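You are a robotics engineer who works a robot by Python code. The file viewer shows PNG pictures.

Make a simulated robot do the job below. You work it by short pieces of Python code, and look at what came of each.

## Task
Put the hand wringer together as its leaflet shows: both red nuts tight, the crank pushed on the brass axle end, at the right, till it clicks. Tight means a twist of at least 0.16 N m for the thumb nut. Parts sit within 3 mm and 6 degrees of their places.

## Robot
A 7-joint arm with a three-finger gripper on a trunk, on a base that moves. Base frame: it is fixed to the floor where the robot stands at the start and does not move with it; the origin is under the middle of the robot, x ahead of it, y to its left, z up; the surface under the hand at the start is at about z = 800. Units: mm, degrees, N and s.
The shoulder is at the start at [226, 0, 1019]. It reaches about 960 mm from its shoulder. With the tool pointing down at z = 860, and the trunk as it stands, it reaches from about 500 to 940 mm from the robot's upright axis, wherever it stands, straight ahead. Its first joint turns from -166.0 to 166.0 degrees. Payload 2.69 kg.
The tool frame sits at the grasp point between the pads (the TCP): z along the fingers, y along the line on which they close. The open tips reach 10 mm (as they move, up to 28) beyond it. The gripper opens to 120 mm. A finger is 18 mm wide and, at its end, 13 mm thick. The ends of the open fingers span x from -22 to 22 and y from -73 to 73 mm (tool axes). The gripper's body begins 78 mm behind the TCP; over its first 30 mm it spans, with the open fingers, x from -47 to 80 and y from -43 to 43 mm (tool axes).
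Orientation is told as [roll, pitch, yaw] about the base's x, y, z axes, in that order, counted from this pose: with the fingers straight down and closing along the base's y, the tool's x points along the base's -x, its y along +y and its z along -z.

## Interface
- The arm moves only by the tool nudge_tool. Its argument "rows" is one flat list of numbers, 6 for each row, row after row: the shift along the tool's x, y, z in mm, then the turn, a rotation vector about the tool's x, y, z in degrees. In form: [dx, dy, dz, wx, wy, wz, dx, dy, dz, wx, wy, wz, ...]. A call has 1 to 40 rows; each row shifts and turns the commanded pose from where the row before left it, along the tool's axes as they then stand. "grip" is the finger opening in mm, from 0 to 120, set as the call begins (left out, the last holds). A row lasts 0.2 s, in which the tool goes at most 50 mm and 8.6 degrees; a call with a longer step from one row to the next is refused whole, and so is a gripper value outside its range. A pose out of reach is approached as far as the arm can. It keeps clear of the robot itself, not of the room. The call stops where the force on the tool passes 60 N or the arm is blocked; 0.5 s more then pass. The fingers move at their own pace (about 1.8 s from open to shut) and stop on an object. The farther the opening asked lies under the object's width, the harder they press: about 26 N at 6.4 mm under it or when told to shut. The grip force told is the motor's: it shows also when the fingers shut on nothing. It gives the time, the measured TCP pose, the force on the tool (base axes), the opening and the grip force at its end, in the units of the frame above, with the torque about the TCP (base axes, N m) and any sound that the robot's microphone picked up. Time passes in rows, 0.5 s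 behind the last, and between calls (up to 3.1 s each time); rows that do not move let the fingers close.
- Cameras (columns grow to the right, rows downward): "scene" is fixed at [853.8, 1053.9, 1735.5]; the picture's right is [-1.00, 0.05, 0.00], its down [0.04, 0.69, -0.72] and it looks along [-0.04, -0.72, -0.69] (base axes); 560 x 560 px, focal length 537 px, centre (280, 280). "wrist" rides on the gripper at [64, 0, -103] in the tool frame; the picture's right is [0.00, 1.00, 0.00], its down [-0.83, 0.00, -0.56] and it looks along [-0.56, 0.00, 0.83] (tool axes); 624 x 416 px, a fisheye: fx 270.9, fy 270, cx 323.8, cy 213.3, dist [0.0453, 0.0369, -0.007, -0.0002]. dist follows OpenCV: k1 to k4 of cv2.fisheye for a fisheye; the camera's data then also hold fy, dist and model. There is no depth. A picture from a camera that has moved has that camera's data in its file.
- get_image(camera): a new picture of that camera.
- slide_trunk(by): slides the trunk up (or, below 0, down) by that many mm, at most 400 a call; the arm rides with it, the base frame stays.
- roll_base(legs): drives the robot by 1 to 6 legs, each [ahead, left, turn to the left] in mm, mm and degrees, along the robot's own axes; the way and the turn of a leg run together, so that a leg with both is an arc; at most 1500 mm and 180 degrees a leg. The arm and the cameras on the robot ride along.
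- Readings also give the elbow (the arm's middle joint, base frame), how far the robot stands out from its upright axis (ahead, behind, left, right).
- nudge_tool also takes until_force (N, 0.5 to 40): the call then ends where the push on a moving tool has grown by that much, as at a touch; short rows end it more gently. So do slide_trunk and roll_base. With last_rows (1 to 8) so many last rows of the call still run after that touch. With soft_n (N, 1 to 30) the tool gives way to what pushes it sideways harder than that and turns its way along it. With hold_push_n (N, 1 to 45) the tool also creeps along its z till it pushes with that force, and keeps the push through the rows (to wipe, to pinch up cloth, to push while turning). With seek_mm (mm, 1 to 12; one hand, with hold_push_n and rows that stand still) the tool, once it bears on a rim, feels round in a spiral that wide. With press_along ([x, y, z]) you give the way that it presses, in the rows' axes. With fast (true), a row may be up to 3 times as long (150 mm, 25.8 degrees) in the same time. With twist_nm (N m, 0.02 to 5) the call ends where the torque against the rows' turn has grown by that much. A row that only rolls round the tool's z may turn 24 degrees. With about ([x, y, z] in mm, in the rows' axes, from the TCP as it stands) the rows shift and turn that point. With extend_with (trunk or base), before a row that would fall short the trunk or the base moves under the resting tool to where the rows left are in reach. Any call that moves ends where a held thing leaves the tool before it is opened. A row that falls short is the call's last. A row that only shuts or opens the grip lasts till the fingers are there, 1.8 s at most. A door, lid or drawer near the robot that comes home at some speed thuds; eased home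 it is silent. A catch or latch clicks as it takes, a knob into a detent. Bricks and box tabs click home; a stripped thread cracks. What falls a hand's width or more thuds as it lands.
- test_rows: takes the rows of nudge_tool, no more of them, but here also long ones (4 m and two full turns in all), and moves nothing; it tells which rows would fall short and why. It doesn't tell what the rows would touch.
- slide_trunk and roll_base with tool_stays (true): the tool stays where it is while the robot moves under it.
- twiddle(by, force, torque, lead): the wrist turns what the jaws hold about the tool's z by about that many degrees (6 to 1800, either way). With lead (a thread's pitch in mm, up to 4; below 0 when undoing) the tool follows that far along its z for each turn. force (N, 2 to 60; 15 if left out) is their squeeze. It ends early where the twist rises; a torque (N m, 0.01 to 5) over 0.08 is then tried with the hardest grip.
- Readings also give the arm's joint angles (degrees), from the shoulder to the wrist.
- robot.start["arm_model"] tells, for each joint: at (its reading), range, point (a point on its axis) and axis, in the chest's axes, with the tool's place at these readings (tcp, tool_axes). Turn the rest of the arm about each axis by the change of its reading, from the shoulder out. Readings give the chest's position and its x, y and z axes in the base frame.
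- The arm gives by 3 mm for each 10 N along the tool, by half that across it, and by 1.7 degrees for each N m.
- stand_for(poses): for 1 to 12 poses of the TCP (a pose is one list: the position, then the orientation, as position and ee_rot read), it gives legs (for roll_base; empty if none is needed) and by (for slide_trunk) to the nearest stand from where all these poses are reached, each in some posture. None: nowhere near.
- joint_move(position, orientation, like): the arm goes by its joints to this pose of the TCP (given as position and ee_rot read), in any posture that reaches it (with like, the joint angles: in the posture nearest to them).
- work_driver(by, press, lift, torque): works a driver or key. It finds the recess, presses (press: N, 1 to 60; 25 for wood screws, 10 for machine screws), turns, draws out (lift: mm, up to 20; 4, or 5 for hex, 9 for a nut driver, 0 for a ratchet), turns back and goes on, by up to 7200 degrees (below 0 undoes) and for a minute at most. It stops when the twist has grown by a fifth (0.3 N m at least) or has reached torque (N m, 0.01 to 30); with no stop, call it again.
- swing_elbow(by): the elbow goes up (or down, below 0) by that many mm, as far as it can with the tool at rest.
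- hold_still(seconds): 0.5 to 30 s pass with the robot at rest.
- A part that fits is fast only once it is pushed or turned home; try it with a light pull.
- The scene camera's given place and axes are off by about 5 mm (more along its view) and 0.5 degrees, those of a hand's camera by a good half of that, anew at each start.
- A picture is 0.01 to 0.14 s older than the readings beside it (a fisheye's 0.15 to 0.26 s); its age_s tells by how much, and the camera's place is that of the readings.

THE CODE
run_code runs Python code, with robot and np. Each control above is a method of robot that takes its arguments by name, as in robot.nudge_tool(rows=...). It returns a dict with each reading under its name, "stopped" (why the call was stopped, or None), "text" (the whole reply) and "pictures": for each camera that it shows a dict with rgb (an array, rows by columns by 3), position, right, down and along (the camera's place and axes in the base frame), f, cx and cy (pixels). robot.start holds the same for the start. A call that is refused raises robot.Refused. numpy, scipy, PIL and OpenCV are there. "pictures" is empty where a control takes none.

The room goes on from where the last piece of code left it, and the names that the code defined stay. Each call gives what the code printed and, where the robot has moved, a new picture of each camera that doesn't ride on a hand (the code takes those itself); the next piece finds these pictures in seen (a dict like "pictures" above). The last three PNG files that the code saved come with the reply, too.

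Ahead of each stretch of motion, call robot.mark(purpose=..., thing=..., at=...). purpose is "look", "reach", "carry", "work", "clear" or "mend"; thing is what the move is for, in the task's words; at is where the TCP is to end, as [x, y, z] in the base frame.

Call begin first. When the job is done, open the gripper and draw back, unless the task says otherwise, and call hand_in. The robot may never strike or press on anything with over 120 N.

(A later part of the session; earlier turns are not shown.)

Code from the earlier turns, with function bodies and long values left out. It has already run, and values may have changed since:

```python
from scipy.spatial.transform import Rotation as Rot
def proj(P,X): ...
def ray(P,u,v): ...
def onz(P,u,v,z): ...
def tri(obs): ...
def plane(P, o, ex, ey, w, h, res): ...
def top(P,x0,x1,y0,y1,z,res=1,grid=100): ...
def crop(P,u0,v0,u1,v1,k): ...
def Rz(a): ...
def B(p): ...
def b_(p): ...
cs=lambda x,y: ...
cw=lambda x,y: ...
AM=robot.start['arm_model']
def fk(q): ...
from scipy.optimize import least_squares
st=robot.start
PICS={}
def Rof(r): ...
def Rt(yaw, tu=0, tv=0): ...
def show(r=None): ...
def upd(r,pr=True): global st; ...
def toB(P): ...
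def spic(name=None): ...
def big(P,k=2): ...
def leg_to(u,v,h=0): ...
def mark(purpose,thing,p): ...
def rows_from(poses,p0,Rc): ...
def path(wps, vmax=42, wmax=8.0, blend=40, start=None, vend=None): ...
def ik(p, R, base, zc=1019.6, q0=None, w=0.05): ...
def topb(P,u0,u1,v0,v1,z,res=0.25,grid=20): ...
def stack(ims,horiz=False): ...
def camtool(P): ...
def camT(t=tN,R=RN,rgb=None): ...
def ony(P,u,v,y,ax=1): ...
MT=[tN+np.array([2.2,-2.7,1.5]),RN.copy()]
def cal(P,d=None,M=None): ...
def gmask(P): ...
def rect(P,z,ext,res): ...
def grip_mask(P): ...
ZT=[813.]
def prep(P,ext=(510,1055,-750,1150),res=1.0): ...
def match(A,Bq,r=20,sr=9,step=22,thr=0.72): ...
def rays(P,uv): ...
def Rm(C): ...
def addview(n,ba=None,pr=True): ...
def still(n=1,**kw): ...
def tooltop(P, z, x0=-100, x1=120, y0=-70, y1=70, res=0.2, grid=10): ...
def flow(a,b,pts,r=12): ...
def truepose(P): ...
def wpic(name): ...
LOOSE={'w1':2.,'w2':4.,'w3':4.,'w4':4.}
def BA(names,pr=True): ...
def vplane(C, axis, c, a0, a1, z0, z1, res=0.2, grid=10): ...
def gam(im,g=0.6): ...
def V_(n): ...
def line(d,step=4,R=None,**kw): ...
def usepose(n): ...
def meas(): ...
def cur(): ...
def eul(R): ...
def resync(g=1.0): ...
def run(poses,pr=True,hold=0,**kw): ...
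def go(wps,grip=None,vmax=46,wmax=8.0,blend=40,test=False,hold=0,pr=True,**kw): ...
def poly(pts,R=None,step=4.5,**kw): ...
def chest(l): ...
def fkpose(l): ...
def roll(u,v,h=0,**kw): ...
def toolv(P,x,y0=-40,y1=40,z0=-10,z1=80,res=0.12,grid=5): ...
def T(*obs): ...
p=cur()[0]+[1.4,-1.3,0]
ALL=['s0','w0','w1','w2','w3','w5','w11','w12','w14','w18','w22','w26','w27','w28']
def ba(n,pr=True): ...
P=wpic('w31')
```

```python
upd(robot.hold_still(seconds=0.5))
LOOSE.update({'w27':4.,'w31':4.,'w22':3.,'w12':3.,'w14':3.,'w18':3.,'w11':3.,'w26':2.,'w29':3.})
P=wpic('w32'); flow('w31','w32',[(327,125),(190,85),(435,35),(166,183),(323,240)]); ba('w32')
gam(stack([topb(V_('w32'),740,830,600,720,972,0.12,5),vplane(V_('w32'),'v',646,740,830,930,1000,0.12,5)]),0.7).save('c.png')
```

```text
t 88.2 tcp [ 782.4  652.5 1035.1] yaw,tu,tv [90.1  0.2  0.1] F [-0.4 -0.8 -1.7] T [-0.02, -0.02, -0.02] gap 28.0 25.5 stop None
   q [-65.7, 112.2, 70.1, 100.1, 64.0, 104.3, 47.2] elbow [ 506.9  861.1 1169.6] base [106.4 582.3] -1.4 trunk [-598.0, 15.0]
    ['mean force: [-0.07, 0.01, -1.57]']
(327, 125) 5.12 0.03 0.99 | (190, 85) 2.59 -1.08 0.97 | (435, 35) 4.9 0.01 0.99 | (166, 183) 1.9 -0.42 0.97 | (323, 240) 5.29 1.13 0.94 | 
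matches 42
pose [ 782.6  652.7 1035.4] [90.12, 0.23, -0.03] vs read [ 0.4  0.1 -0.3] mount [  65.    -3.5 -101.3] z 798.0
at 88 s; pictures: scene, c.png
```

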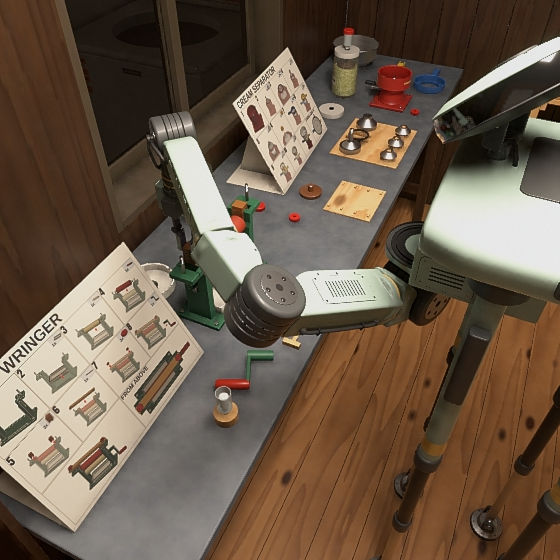

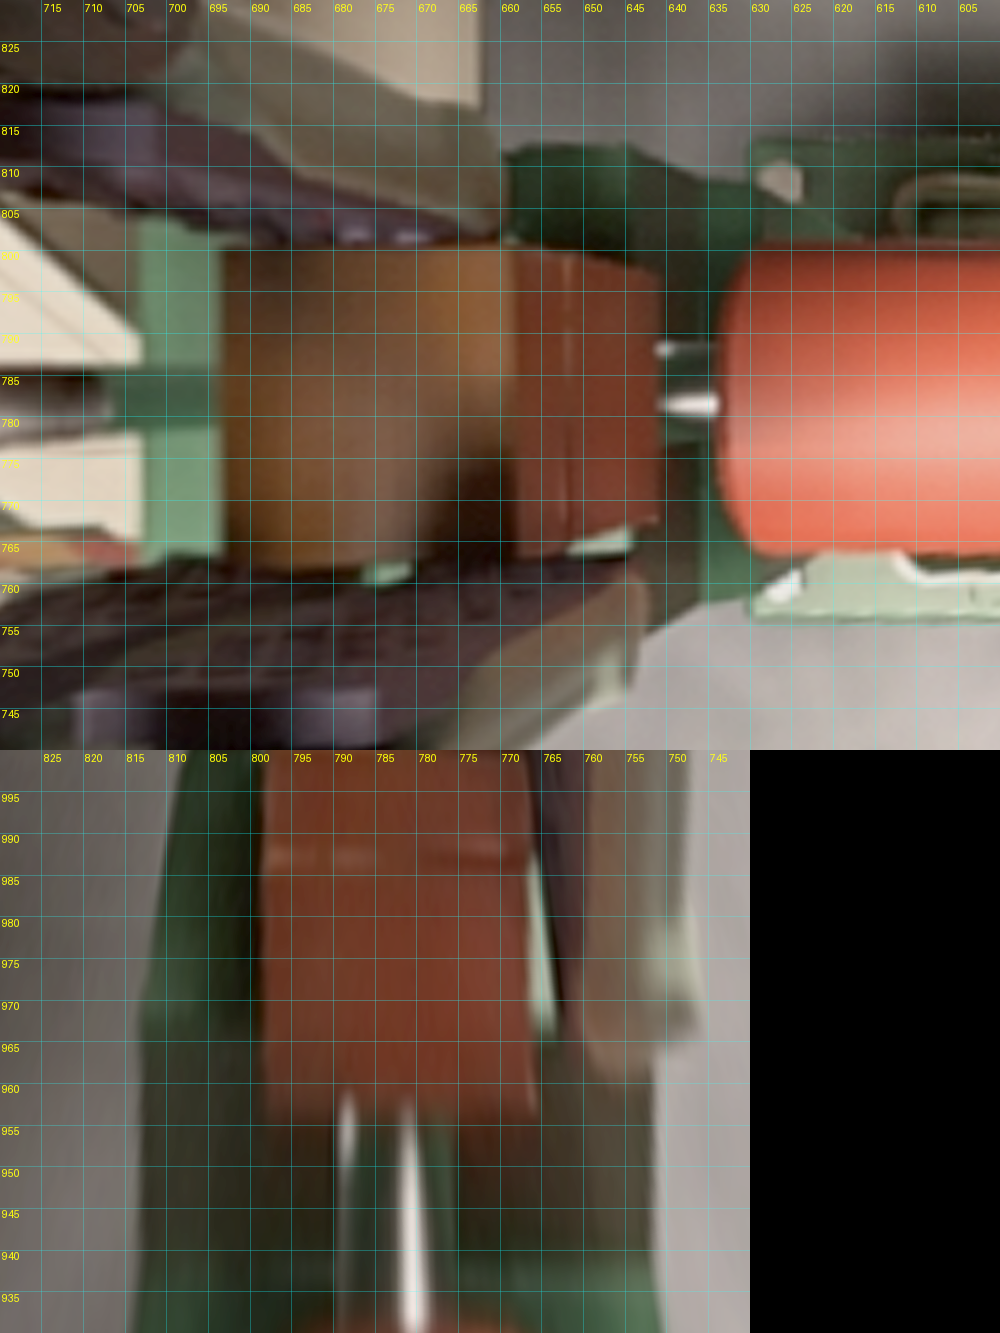

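```python
p=cur()[0]+[0,-0.5,0]
poly([(p[0],p[1],1002.5)],step=3.5,until_force=6,soft_n=3,hold=1)
P=wpic('w33'); big(P).save('a.png'); print(meas()[0])
gam(stack([tooltop(P,19.5,-40,40,-40,40,0.12,5),toolv(P,13)],True),0.7).save('b.png')
```

```text
t 90.9 tcp [ 782.5  652.1 1005.3] yaw,tu,tv [90.1  0.2  0.1] F [0.7 0.  1.4] T [0.0, -0.07, 0.01] gap 28.0 25.4 stop stopped in row 11: the force on the tool changed by as much as was asked; the commanded pose now lies on the row's line, as far along as the tool got
   q [-66.3, 109.9, 72.2, 103.3, 66.2, 101.7, 46.1] elbow [ 504.5  865.6 1155.2] base [106.4 582.3] -1.4 trunk [-598.0, 15.0]
    ["joints allow a turn about the tool's z of: [130.0, -80.0]", "stopped in row 11: the force on the tool changed by as much as was asked; the commanded pose now lies on the row's line, as far along as the tool got"]
[ 782.2  651.7 1004.9]
at 91 s; pictures: scene, a.png, b.png
```

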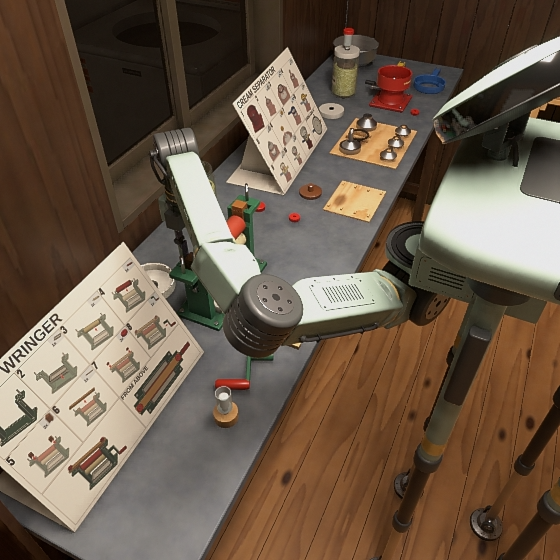

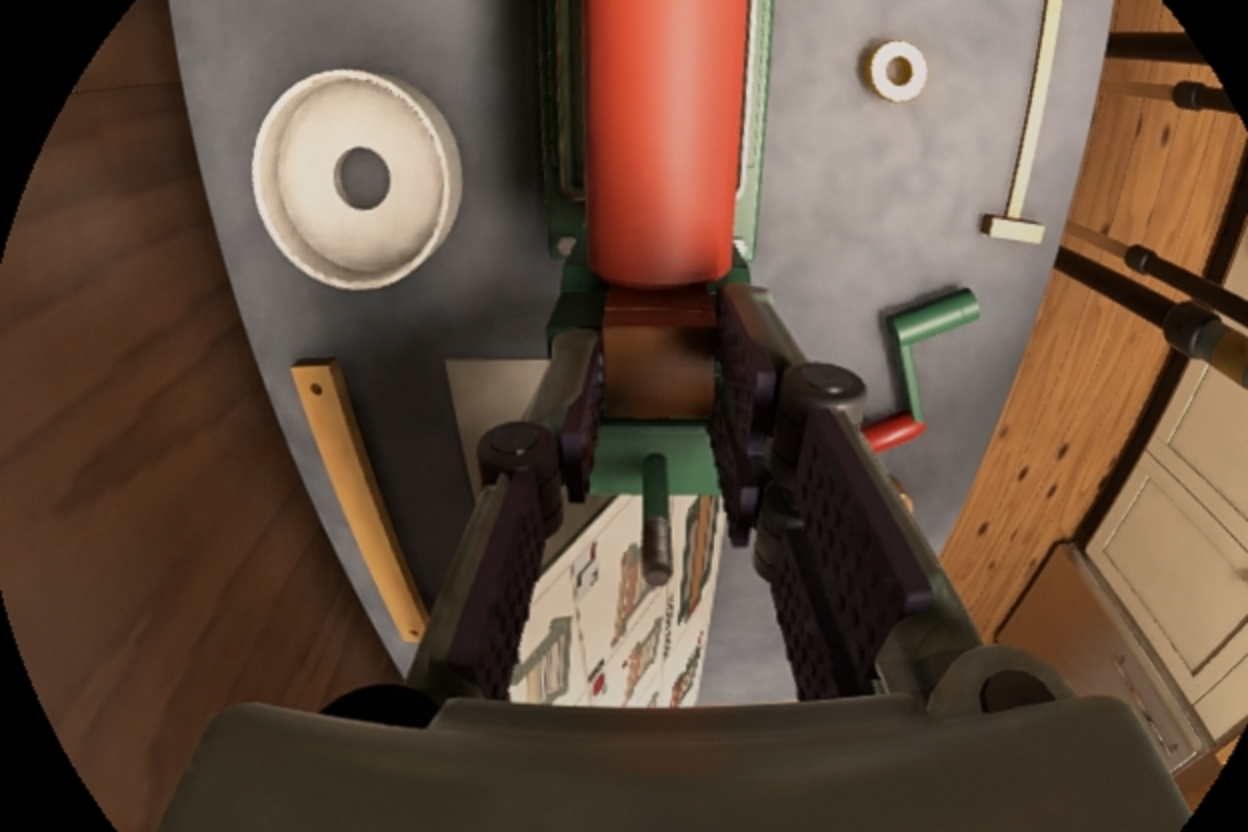

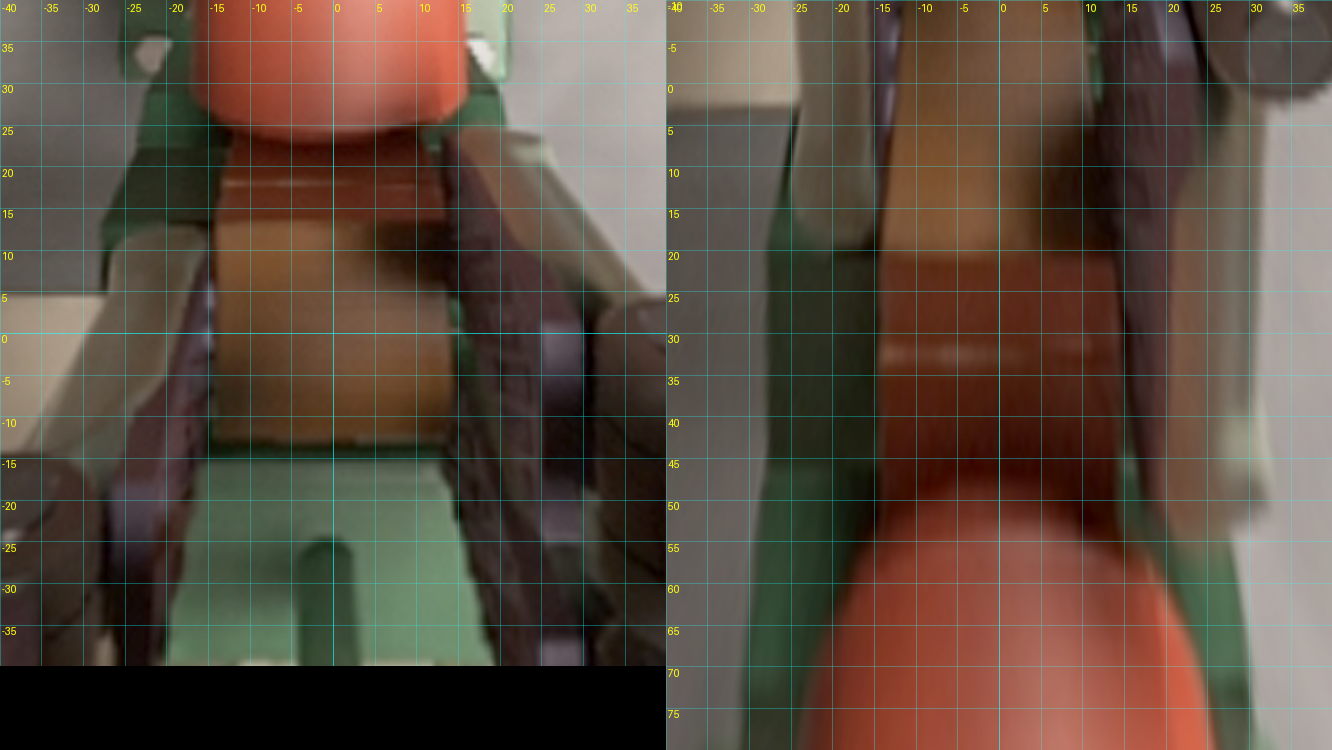

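```python
stack([topb(V_(n),970,1070,720,1080,810,0.25,10) for n in ('w32','w33','w22')]).save('a.png')
def segdist(a,b,c,d,n=60):
    A=a+(b-a)*np.linspace(0,1,n)[:,None]; e=d-c; t=np.clip((A-c)@e/(e@e),0,1); return np.linalg.norm(A-(c+t[:,None]*e),axis=1).min()
E0,E1=np.array([878,738,1058.]),np.array([878,1165,1058.])
def clr(pts): return round(min(segdist(pts[4],pts[5],E0,E1),segdist(pts[3],pts[4],E0,E1)))
def armpts(l=None):
    l=l or st; c,Rc=chest(l); return fk(l['joint angles'])[2]@Rc.T+c
for base in [(190,800,0),(190,860,0)]:
  for q0 in ([-66,110,72,103,66,101,46],[-30,122,30,70,30,70,40],[-10,122,0,70,0,70,40]):
    for p in [(1016,899,1100),(1016,899,830),(782,549,1050)]:
        q,e,pts=ik(np.array(p),Rt(90),base,1021,q0=q0); print(base,p,q,round(e,1),pts[3],clr(pts))
```

```text
(190, 800, 0) (1016, 899, 1100) [-37.  116.4  81.3  49.3  74.3 113.1  72.5] 0.0 [ 693.4  965.1 1185.5] 197
(190, 800, 0) (1016, 899, 830) [-47.8  96.1  91.   76.6  83.8  90.5  61.2] 0.0 [ 683.5 1041.4 1058.6] 6
(190, 800, 0) (782, 549, 1050) [-25.6 124.   76.  100.2  53.9  95.6   9.3] 0.0 [ 696.5  896.  1229.3] 244
(190, 800, 0) (1016, 899, 1100) [-37.2 117.8  84.5  49.3  71.3 111.6  73. ] 0.0 [ 690.2  963.8 1192. ] 203
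(190, 800, 0) (1016, 899, 830) [-47.2 102.3  99.   76.6  75.9  84.3  62.3] 0.0 [ 682.  1035.4 1092.4] 23
(190, 800, 0) (782, 549, 1050) [-25.6 124.   76.  100.2  53.9  95.6   9.3] 0.0 [ 696.5  896.  1229.3] 244
(190, 800, 0) (1016, 899, 1100) [-37.2 117.5  83.8  49.3  72.  112.   72.9] 0.0 [ 690.9  964.1 1190.6] 202
(190, 800, 0) (1016, 899, 830) [-47.1 102.9  99.7  76.6  75.2  83.8  62.5] 0.0 [ 681.9 1034.6 1095.3] 24
(190, 800, 0) (782, 549, 1050) [-25.6 124.   76.  100.2  53.9  95.6   9.3] 0.0 [ 696.5  896.  1229.3] 244
(190, 860, 0) (1016, 899, 1100) [-33.1 116.6  81.1  52.1  73.1 112.6  65.4] 0.0 [ 703.4 1005.  1187.3] 194
(190, 860, 0) (1016, 899, 830) [-43.1  96.3  91.   78.5  83.6  90.3  54.6] 0.0 [ 702.2 1078.9 1059.7] 7
(190, 860, 0) (782, 549, 1050) [-14.2 123.5  80.2  92.8  55.8  96.6   6.4] 0.0 [ 713.3  898.9 1224.5] 233
(190, 860, 0) (1016, 899, 1100) [-33.3 118.3  84.4  52.1  69.8 111.   66. ] 0.0 [ 699.6 1003.8 1194.8] 201
(190, 860, 0) (1016, 899, 830) [-42.5 102.9  99.2  78.5  75.5  83.8  55.8] 0.0 [ 699.9 1072.4 1095.6] 25
(190, 860, 0) (782, 549, 1050) [-14.3 124.   80.7  92.8  55.4  96.1   6.7] 0.0 [ 711.6  899.  1227. ] 235
(190, 860, 0) (1016, 899, 1100) [-33.3 117.9  83.6  52.1  70.6 111.4  65.8] 0.0 [ 700.5 1004.1 1193. ] 200
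(190, 860, 0) (1016, 899, 830) [-42.4 103.4  99.9  78.5  74.8  83.2  56. ] 0.0 [ 699.8 1071.5 1098.7] 27
(190, 860, 0) (782, 549, 1050) [-14.3 124.   80.7  92.8  55.4  96.1   6.7] 0.0 [ 711.6  899.  1227. ] 235
at 91 s; pictures: a.png
```

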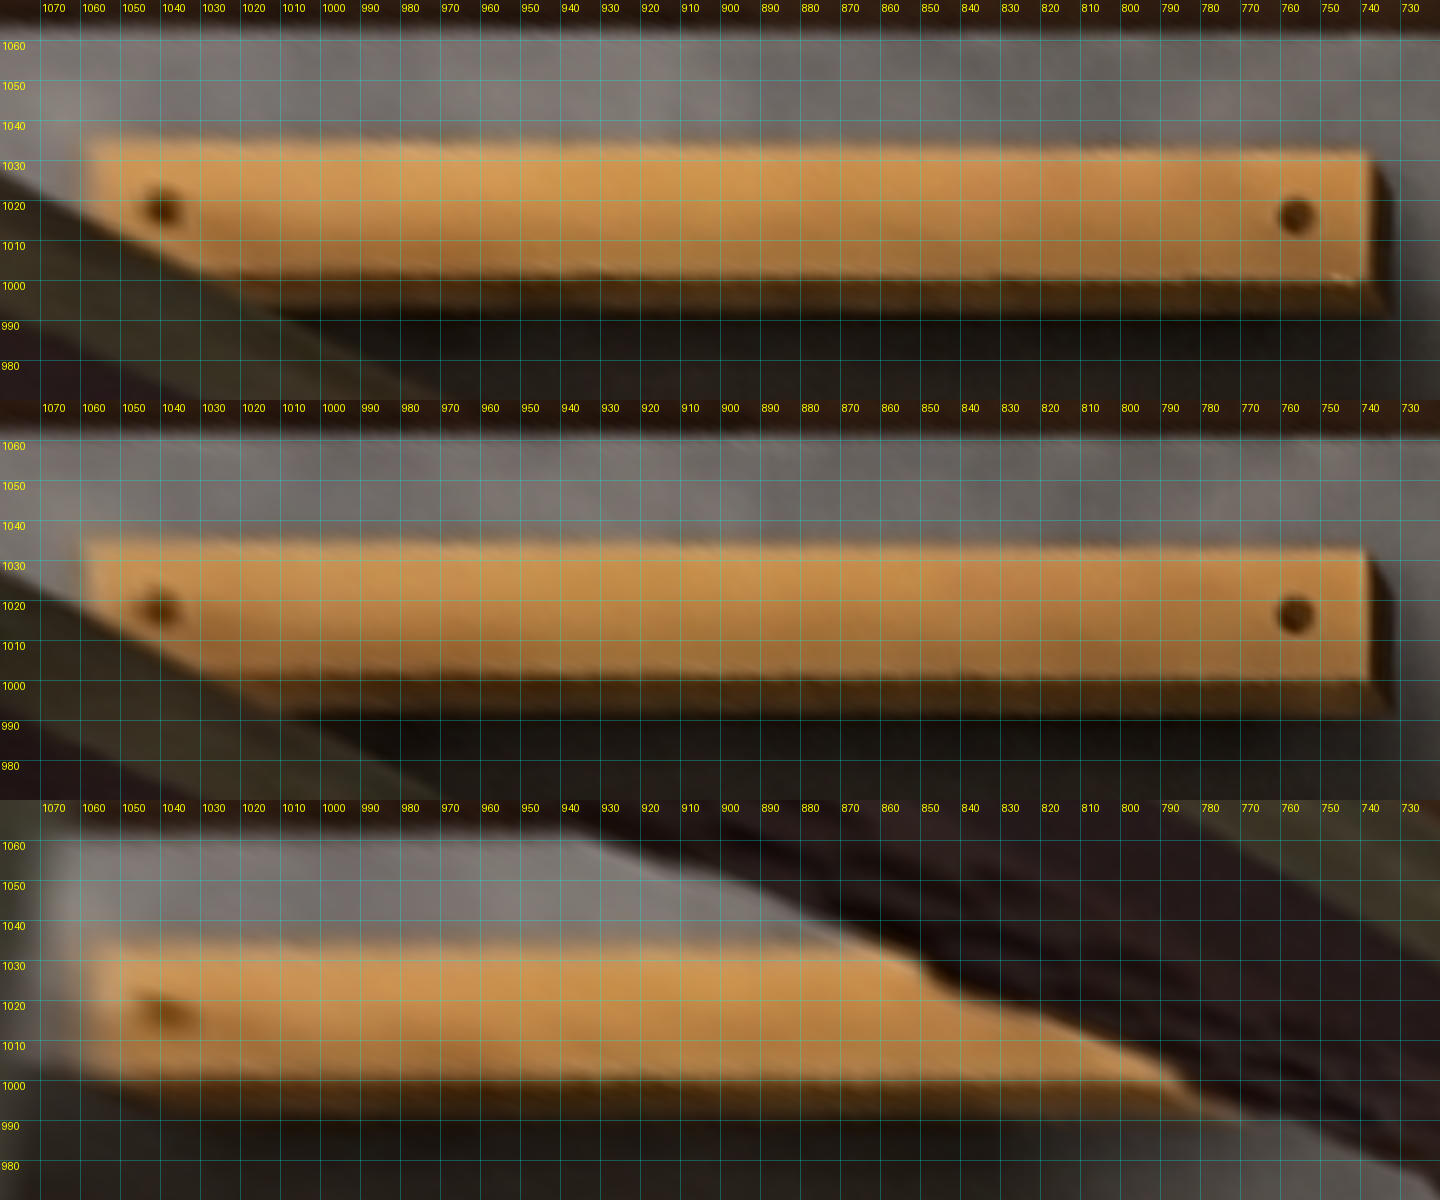

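```python
def ik3(p,R,base,q3,zc=1021,q0=None):
    Rc=Rz(base[2]); c=np.array([base[0],base[1],0])+Rc@[126.8,0,0]+[0,0,zc]
    q0=np.array(q0 if q0 is not None else [-40,110,q3,76,60,75,60],float); lo,hi=np.array(AM['range']).T
    def f(q):
        t,Rq,_,_=fk(q)
        return np.concatenate([Rc@t+c-p,3*Rot.from_matrix((Rc@Rq).T@R).as_rotvec(degrees=True),[0.3*(q[2]-q3)]])
    s=least_squares(f,np.clip(q0,lo+.1,hi-.1),bounds=(lo,hi)); t,Rq,pts,_=fk(s.x)
    return s.x,np.linalg.norm(f(s.x)[:6]),pts@Rc.T+c
for base in [(190,800,0),(190,900,0),(150,850,0),(240,850,0)]:
  for zc in (1021,1036):
    for q3 in (110,125,140,147):
        q,e,pts=ik3(np.array((1016,899,830)),Rt(90),base,q3,zc); print(base,zc,q,round(e,1),pts[3],clr(pts))
for z in (900,1000,1100):
    for q3 in (90,100,110,125,140):
        q,e,pts=ik3(np.array((1016,899,z)),Rt(90),(190,800,0),q3); print(z,q,round(e,1),pts[3],clr(pts))
```

```text
(190, 800, 0) 1021 [-45.1 110.3 110.   76.6  65.   76.6  65.1] 0.0 [ 681.7 1018.8 1134.2] 42
(190, 800, 0) 1021 [-40.  119.2 125.   76.6  50.4  68.1  70.8] 0.0 [ 683.8  986.  1179. ] 61
(190, 800, 0) 1021 [-35.1 124.  135.6  76.4  40.3  63.6  75.7] 0.3 [ 686.7  959.5 1201.4] 70
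(190, 800, 0) 1021 [-34.9 124.  135.9  76.3  40.1  63.7  75.9] 0.6 [ 687.2  958.8 1201.3] 70
(190, 800, 0) 1036 [-45.1 108.6 110.   76.8  66.7  75.9  64.5] 0.0 [ 683.6 1021.3 1139.3] 44
(190, 800, 0) 1036 [-40.  117.7 125.   76.8  51.9  67.1  70.1] 0.0 [ 686.7  988.9 1185.3] 63
(190, 800, 0) 1036 [-33.3 124.  139.2  76.8  38.2  61.1  76.8] 0.0 [ 691.2  953.  1215.1] 75
(190, 800, 0) 1036 [-33.1 124.  139.5  76.6  37.9  61.2  77. ] 0.5 [ 691.8  952.2 1215. ] 75
(190, 900, 0) 1021 [-36.7 111.  110.   78.9  64.8  75.9  54.7] 0.0 [ 709.6 1076.8 1138.7] 48
(190, 900, 0) 1021 [-31.4 120.2 125.   78.9  50.2  67.1  60.6] 0.0 [ 706.1 1042.5 1184.7] 67
(190, 900, 0) 1021 [-27.6 124.  133.   78.7  42.6  63.6  64.4] 0.4 [ 705.1 1021.8 1202.3] 73
(190, 900, 0) 1021 [-27.5 124.  133.2  78.6  42.4  63.7  64.6] 0.7 [ 705.4 1021.1 1202.3] 73
(190, 900, 0) 1036 [-36.7 109.3 110.   79.2  66.5  75.2  54.1] 0.0 [ 712.1 1079.1 1143.5] 50
(190, 900, 0) 1036 [-31.4 118.7 125.   79.2  51.8  66.2  59.8] 0.0 [ 709.7 1045.  1190.9] 69
(190, 900, 0) 1036 [-26.  124.  136.4  79.1  40.7  61.1  65.3] 0.2 [ 708.6 1015.1 1216.1] 78
(190, 900, 0) 1036 [-25.8 124.  136.7  78.9  40.5  61.2  65.5] 0.6 [ 709.  1014.3 1216. ] 78
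(150, 850, 0) 1021 [-35.2 107.1 110.   65.9  65.9  79.7  64.5] 0.0 [ 680.  1023.3 1115.3] 34
(150, 850, 0) 1021 [-30.9 114.8 125.   65.9  51.3  72.3  69.2] 0.0 [ 679.3  997.4 1153.7] 52
(150, 850, 0) 1021 [-24.9 120.6 140.   65.9  37.   66.8  75.2] 0.0 [ 679.8  965.6 1181.2] 63
(150, 850, 0) 1021 [-21.7 122.7 147.   65.9  30.4  64.9  78.4] 0.0 [ 680.4  949.9 1190.4] 66
(150, 850, 0) 1036 [-35.3 105.6 110.   66.2  67.3  78.9  64.1] 0.0 [ 681.6 1025.1 1121.3] 37
(150, 850, 0) 1036 [-31.  113.4 125.   66.2  52.5  71.3  68.7] 0.0 [ 681.7  999.4 1160.6] 54
(150, 850, 0) 1036 [-25.  119.3 140.   66.2  38.   65.6  74.7] 0.0 [ 682.9  967.4 1188.8] 65
(150, 850, 0) 1036 [-21.7 121.4 147.   66.2  31.3  63.6  77.9] 0.0 [ 683.7  951.5 1198.4] 69
(240, 850, 0) 1021 [-47.6 115.6 110.   91.5  63.5  71.4  55.1] 0.0 [ 713.9 1071.1 1165.4] 59
(240, 850, 0) 1021 [-42.8 124.  121.5  91.4  52.2  63.5  60.5] 0.1 [ 713.7 1037.9 1207. ] 75
(240, 850, 0) 1021 [-42.7 124.  121.7  91.2  52.   63.5  60.7] 0.6 [ 714.2 1037.3 1206.9] 75
(240, 850, 0) 1021 [-42.6 124.  121.8  91.2  51.9  63.5  60.8] 0.8 [ 714.4 1037.  1206.9] 75
(240, 850, 0) 1036 [-47.6 113.5 110.   91.7  65.6  71.   54.2] 0.0 [ 717.2 1074.8 1168.7] 61
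(240, 850, 0) 1036 [-41.4 124.  124.4  91.7  51.4  61.   60.9] 0.0 [ 718.1 1033.1 1220.7] 80
(240, 850, 0) 1036 [-41.3 124.  124.6  91.5  51.2  61.   61.1] 0.5 [ 718.7 1032.5 1220.7] 80
(240, 850, 0) 1036 [-41.2 124.  124.7  91.4  51.1  61.1  61.2] 0.8 [ 718.9 1032.2 1220.6] 81
900 [-47.1 103.4  90.   73.8  77.1  93.7  62.8] 0.0 [ 681.2 1032.4 1104.3] 67
900 [-46.4 110.7 100.   73.8  67.3  86.7  65. ] 0.0 [ 675.7 1021.5 1142.5] 86
900 [-44.4 117.4 110.   73.8  57.8  80.6  68.2] 0.0 [ 672.2 1004.1 1175.8] 101
900 [-40.7 124.  121.8  73.8  46.9  74.8  72.9] 0.1 [ 670.6  978.5 1206.9] 112
900 [-40.4 124.  122.1  73.5  46.6  74.9  73.1] 0.8 [ 671.5  977.5 1206.7] 112
1000 [-44.3 113.3  90.   65.4  68.6  99.5  67.1] 0.0 [ 678.  1005.8 1163.4] 150
1000 [-43.7 119.5 100.   65.4  59.2  93.9  69.9] 0.0 [ 669.4  993.5 1193. ] 167
1000 [-42.4 124.  107.9  65.3  52.1  90.1  72.5] 0.1 [ 664.4  980.5 1213.3] 177
1000 [-42.1 124.  108.2  65.   51.9  90.2  72.7] 0.7 [ 665.1  979.6 1213.1] 177
1000 [-41.9 124.  108.5  64.7  51.7  90.4  72.9] 1.3 [ 665.9  978.7 1213. ] 177
1100 [-37.4 120.4  90.   49.3  66.  109.3  74. ] 0.0 [ 685.   960.5 1203. ] 214
1100 [-37.  124.   98.1  49.2  58.6 106.1  75.8] 0.1 [ 678.3  953.6 1218.1] 227
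1100 [-36.8 124.   98.4  48.9  58.5 106.2  75.9] 0.6 [ 678.9  952.7 1218. ] 226
1100 [-36.5 124.   98.8  48.4  58.4 106.4  76.2] 1.3 [ 680.   951.2 1217.8] 226
1100 [-36.1 124.   99.3  47.8  58.2 106.6  76.5] 2.1 [ 681.1  949.5 1217.6] 225
at 91 s; pictures: none, as the robot has not moved
```

```python
mark('clear','near bearing block',[790,655,1120])
still(1,grip=52)
go([([782.5,652,1070],Rt(90)),([850,675,1125],Rt(90))],vmax=44,blend=30)
mark('reach','top bar',[1017,898,830])
roll(190,805,0)
P=wpic('w34'); big(P).save('a.png'); print(clr(armpts()))
```

```text
t 91.7 tcp [ 782.5  651.9 1005.3] yaw,tu,tv [90.1  0.2  0.1] F [-0.6 -0.3  1. ] T [0.01, 0.0, 0.0] gap 51.4 0.0 stop None
   q [-66.3, 109.9, 72.2, 103.4, 66.2, 101.7, 46.1] elbow [ 504.5  865.6 1155.2] base [106.4 582.3] -1.4 trunk [-598.0, 15.0]
    ['mean force: [-0.05, 0.02, 0.48]', "joints allow a turn about the tool's z of: [130.0, -80.0]"]
t 93.0 tcp [ 848.7  675.4 1123.8] yaw,tu,tv [90.  0.  0.] F [ 0.3  0.5 -0.4] T [-0.0, -0.01, 0.0] gap 51.4 0.1 stop None
   q [-53.7, 118.4, 72.0, 72.7, 65.9, 113.6, 60.3] elbow [ 549.1  808.7 1203.5] base [106.4 582.3] -1.4 trunk [-598.0, 15.0]
    ["joints allow a turn about the tool's z of: [110.0, -230.0]"]
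    off cmd [-1.4 -0.2 -1.5] [-0.03, -0.0, -0.07]
t 95.5 tcp [ 928.1  915.1 1124.5] yaw,tu,tv [91.5  0.  -0.2] F [ 0.  -0.1  1.5] T [0.01, -0.03, 0.0] gap 51.4 0.1 stop None
   q [-53.8, 118.4, 72.0, 72.8, 66.0, 113.5, 60.2] elbow [ 629.2 1041.7 1203.4] base [193.7 802.4] 0.5 trunk [-598.0, 15.0]
    off cmd [-1.4  0.1 -0.9]
247
at 95 s; pictures: scene, a.png
```

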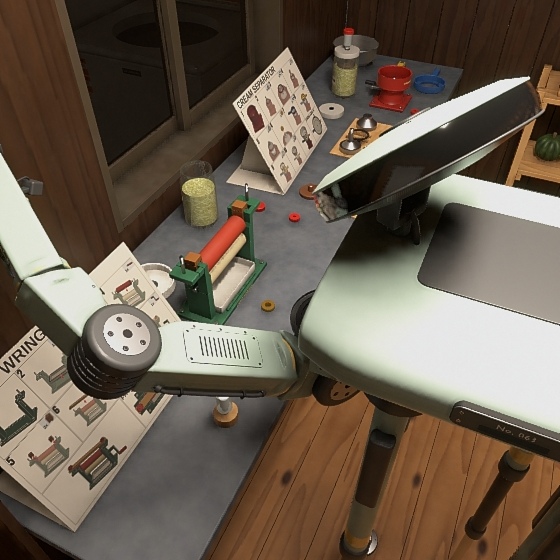

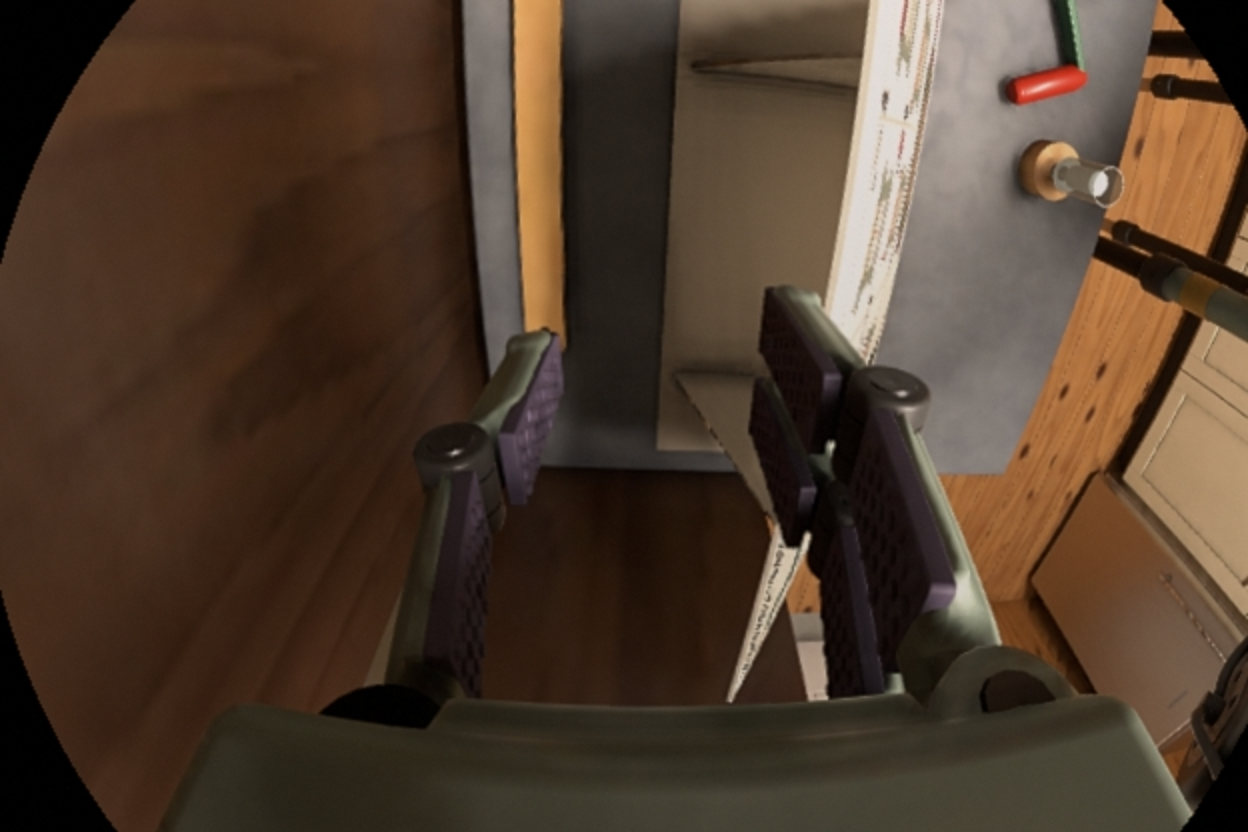

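```python
go([([1005,900,1085],Rt(89.7)),([1017,897.7,945],Rt(89.7))],vmax=36,blend=40,hold=1)
print(clr(armpts()))
P=wpic('w35'); big(P).save('a.png')
topb(V_('w35'),970,1070,720,1080,810,0.25,10).save('b.png')
```

```text
t 97.4 tcp [1017.7  899.   945.1] yaw,tu,tv [89.7  0.1 -0.2] F [ 0.4 -0.3 -0.9] T [0.01, -0.02, -0.04] gap 51.4 0.1 stop None
   q [-45.1, 104.4, 84.8, 71.3, 78.0, 99.3, 62.8] elbow [ 688.1 1030.5 1114.2] base [193.9 802.8] 0.5 trunk [-598.0, 15.0]
    ["joints allow a turn about the tool's z of: [110.0, -240.0]"]
    off cmd [ 0.9  1.1 -0.6] [0.09, -0.16, 0.02]
94
at 97 s; pictures: scene, a.png, b.png
```

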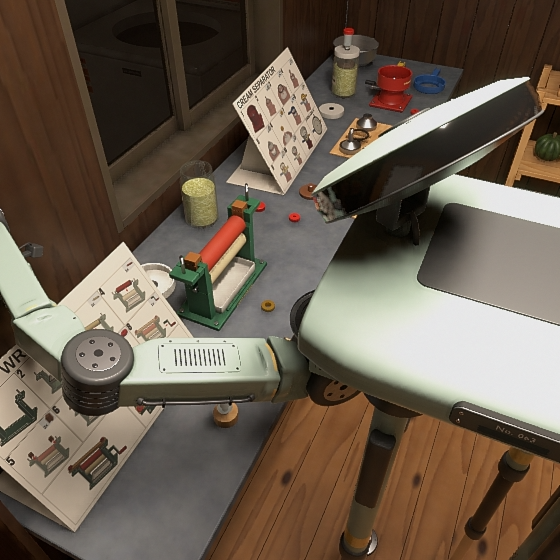

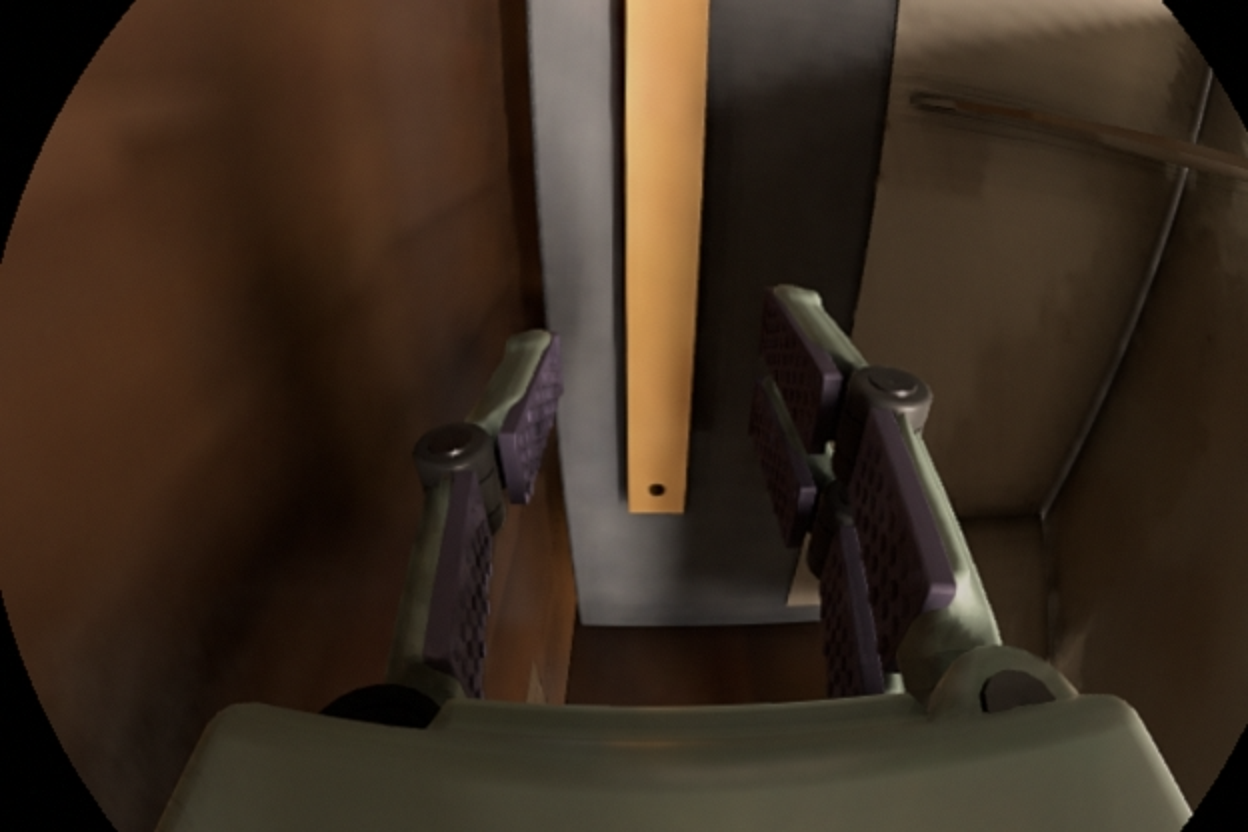

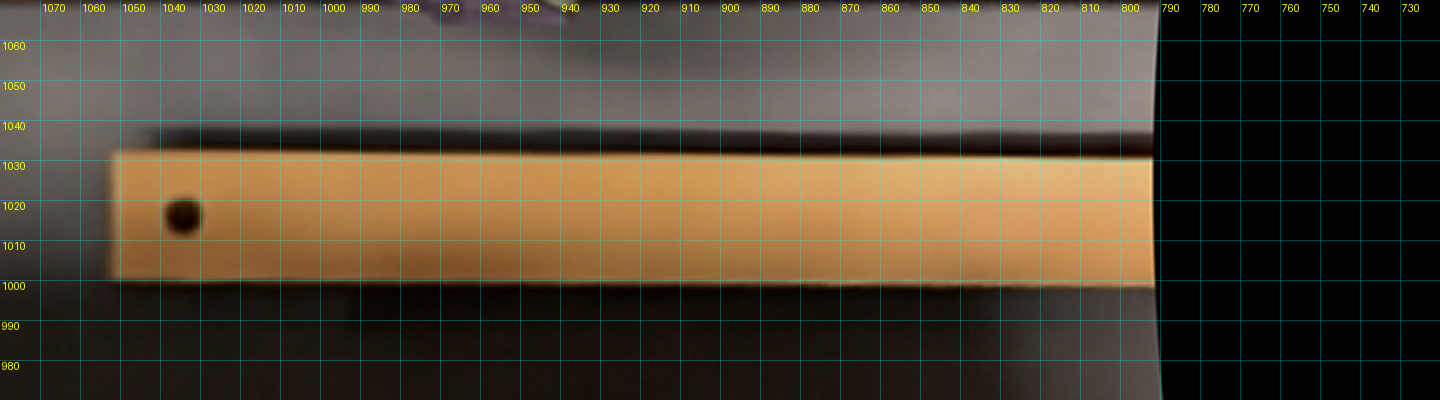

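```python
upd(robot.swing_elbow(by=95)); print(clr(armpts()), meas()[0]-cur()[0])
```

```text
t 98.7 tcp [1017.8  898.7  944.7] yaw,tu,tv [89.7 -0.  -0.3] F [-0.3 -1.5  0.4] T [-0.02, 0.04, -0.02] gap 51.4 0.1 stop None
   q [-42.0, 122.9, 112.6, 71.4, 51.6, 82.3, 70.7] elbow [ 669.1  993.  1206.9] base [194.  802.9] 0.5 trunk [-598.0, 15.0]
140 [ 0.9  0.5 -0.3]
at 99 s; pictures: scene
```

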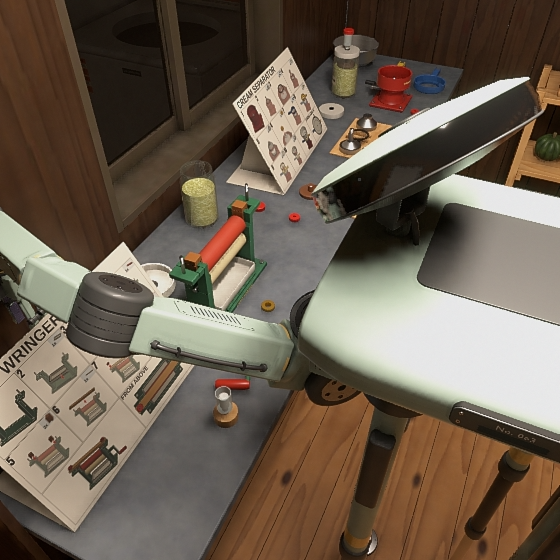

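```python
go([([1014.6,895,875],Rt(89.6))],vmax=26,hold=1)
print(clr(armpts()))
P=wpic('w36'); big(P).save('a.png')
stack([topb(V_(n),970,1070,720,1080,812,0.25,10) for n in ('w35','w36')]).save('b.png')
```

```text
t 99.9 tcp [1013.9  894.5  874.5] yaw,tu,tv [89.7  0.1 -0.3] F [0.3 0.4 0.2] T [-0.01, -0.0, 0.0] gap 51.4 0.0 stop None
   q [-45.0, 113.1, 106.0, 76.9, 63.7, 80.7, 64.2] elbow [ 677.3 1024.1 1153.2] base [193.9 802.8] 0.5 trunk [-598.0, 15.0]
    ["joints allow a turn about the tool's z of: [110.0, -240.0]"]
    off cmd [ 0.  -1.2 -0.2] [0.06, -0.28, 0.09]
76
at 100 s; pictures: scene, a.png, b.png
```

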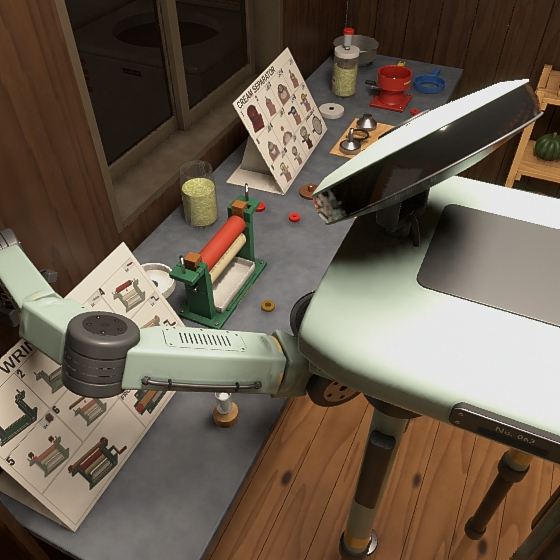

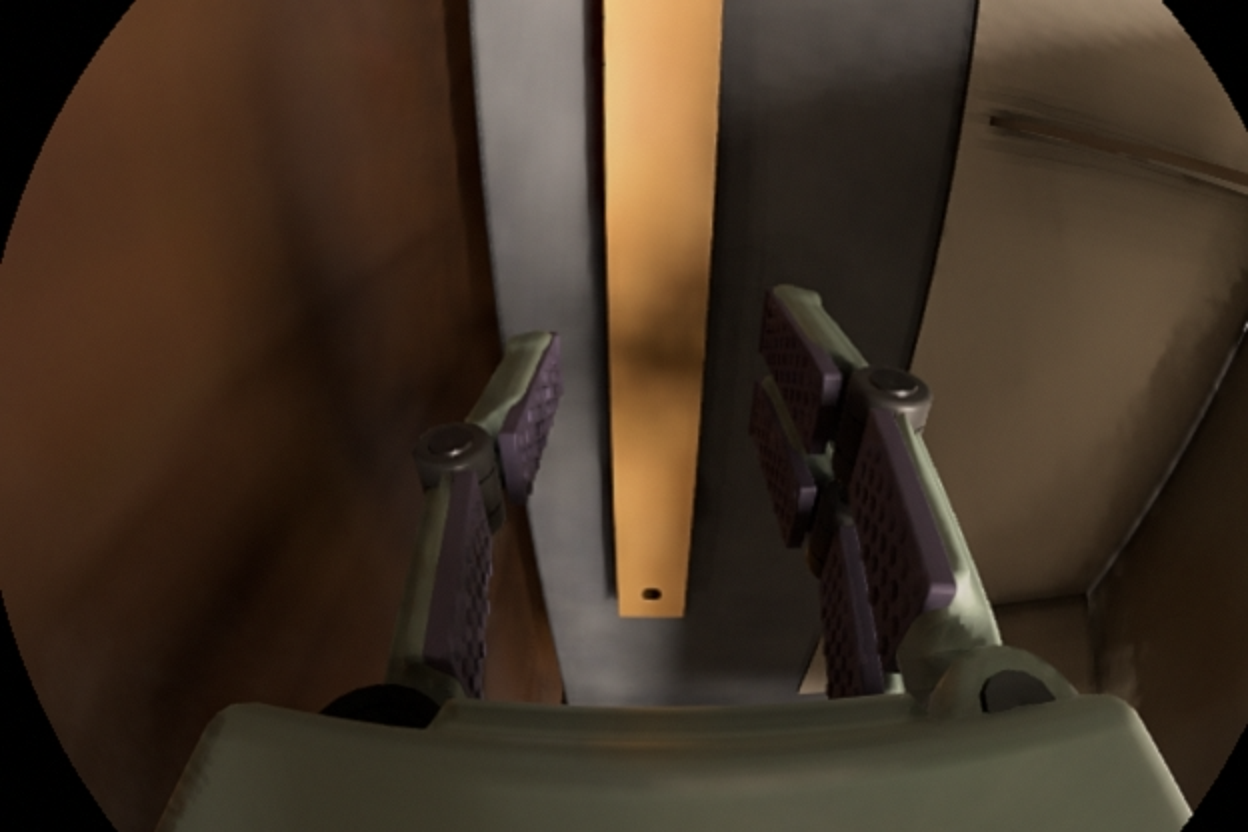

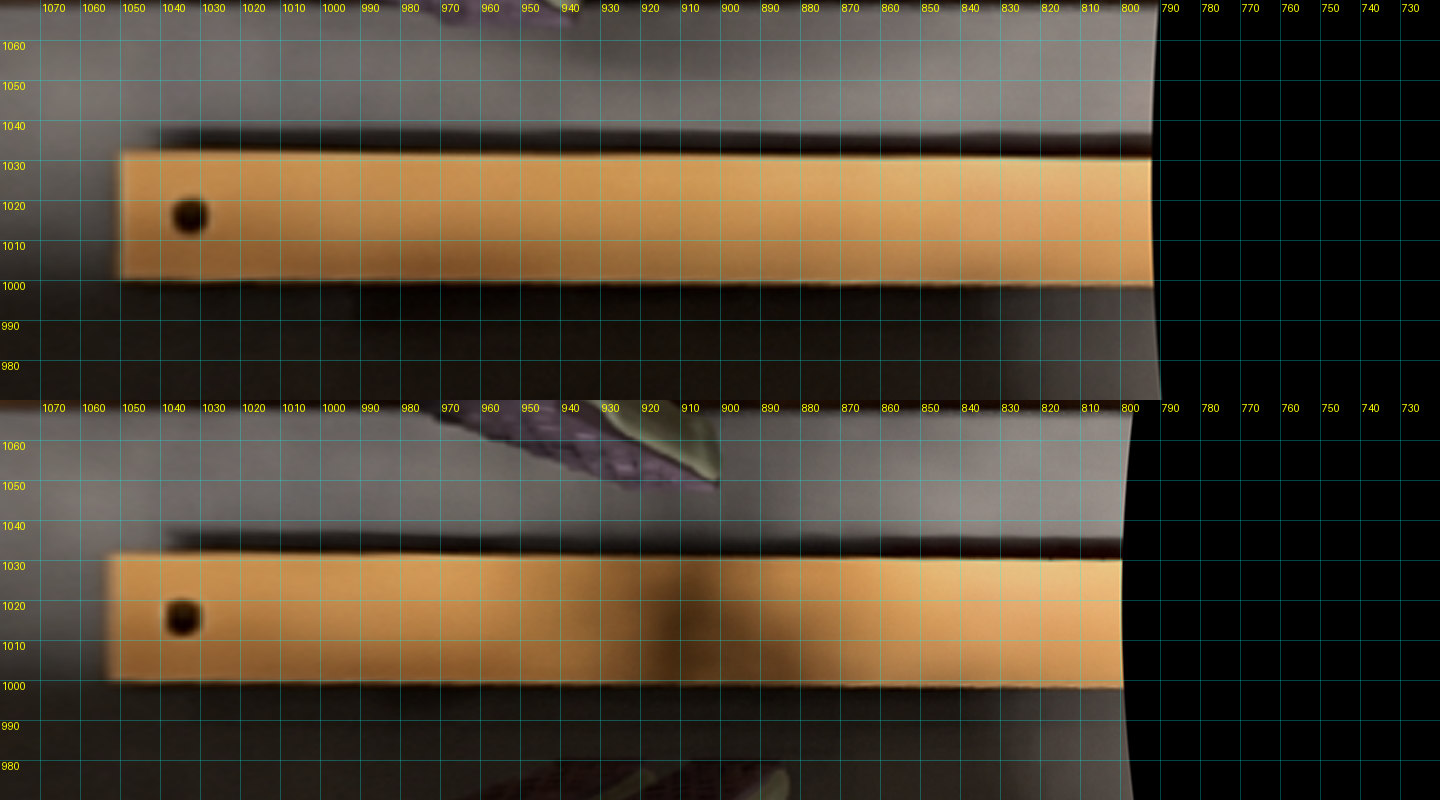

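```python
upd(robot.swing_elbow(by=52)); print(clr(armpts()))
go([([1014.7,894,832],Rt(89.6))],vmax=16,hold=1)
print(clr(armpts()))
P=wpic('w37'); big(P).save('a.png'); crop(spic(),0,200,200,420,6).save('b.png')
```

```text
t 101.0 tcp [1013.6  894.4  874.3] yaw,tu,tv [89.7 -0.  -0.2] F [ 0.1 -0.4  1.2] T [-0.01, 0.0, -0.01] gap 51.4 0.1 stop None
   q [-40.8, 121.7, 120.2, 77.1, 50.5, 72.5, 69.4] elbow [ 679.5  994.3 1195. ] base [193.9 802.8] 0.5 trunk [-598.0, 15.0]
93
t 102.3 tcp [1014.7  893.7  830.5] yaw,tu,tv [89.7 -0.  -0.1] F [-0.2  0.7 -0.1] T [0.04, 0.03, 0.0] gap 51.4 0.1 stop None
   q [-43.5, 112.6, 112.7, 78.1, 62.2, 74.4, 64.6] elbow [ 683.3 1019.2 1148.2] base [193.9 802.8] 0.5 trunk [-598.0, 15.0]
    ["joints allow a turn about the tool's z of: [110.0, -240.0]"]
    off cmd [ 0.2  0.1 -1.3] [0.02, -0.04, 0.08]
49
at 102 s; pictures: scene, a.png, b.png
```

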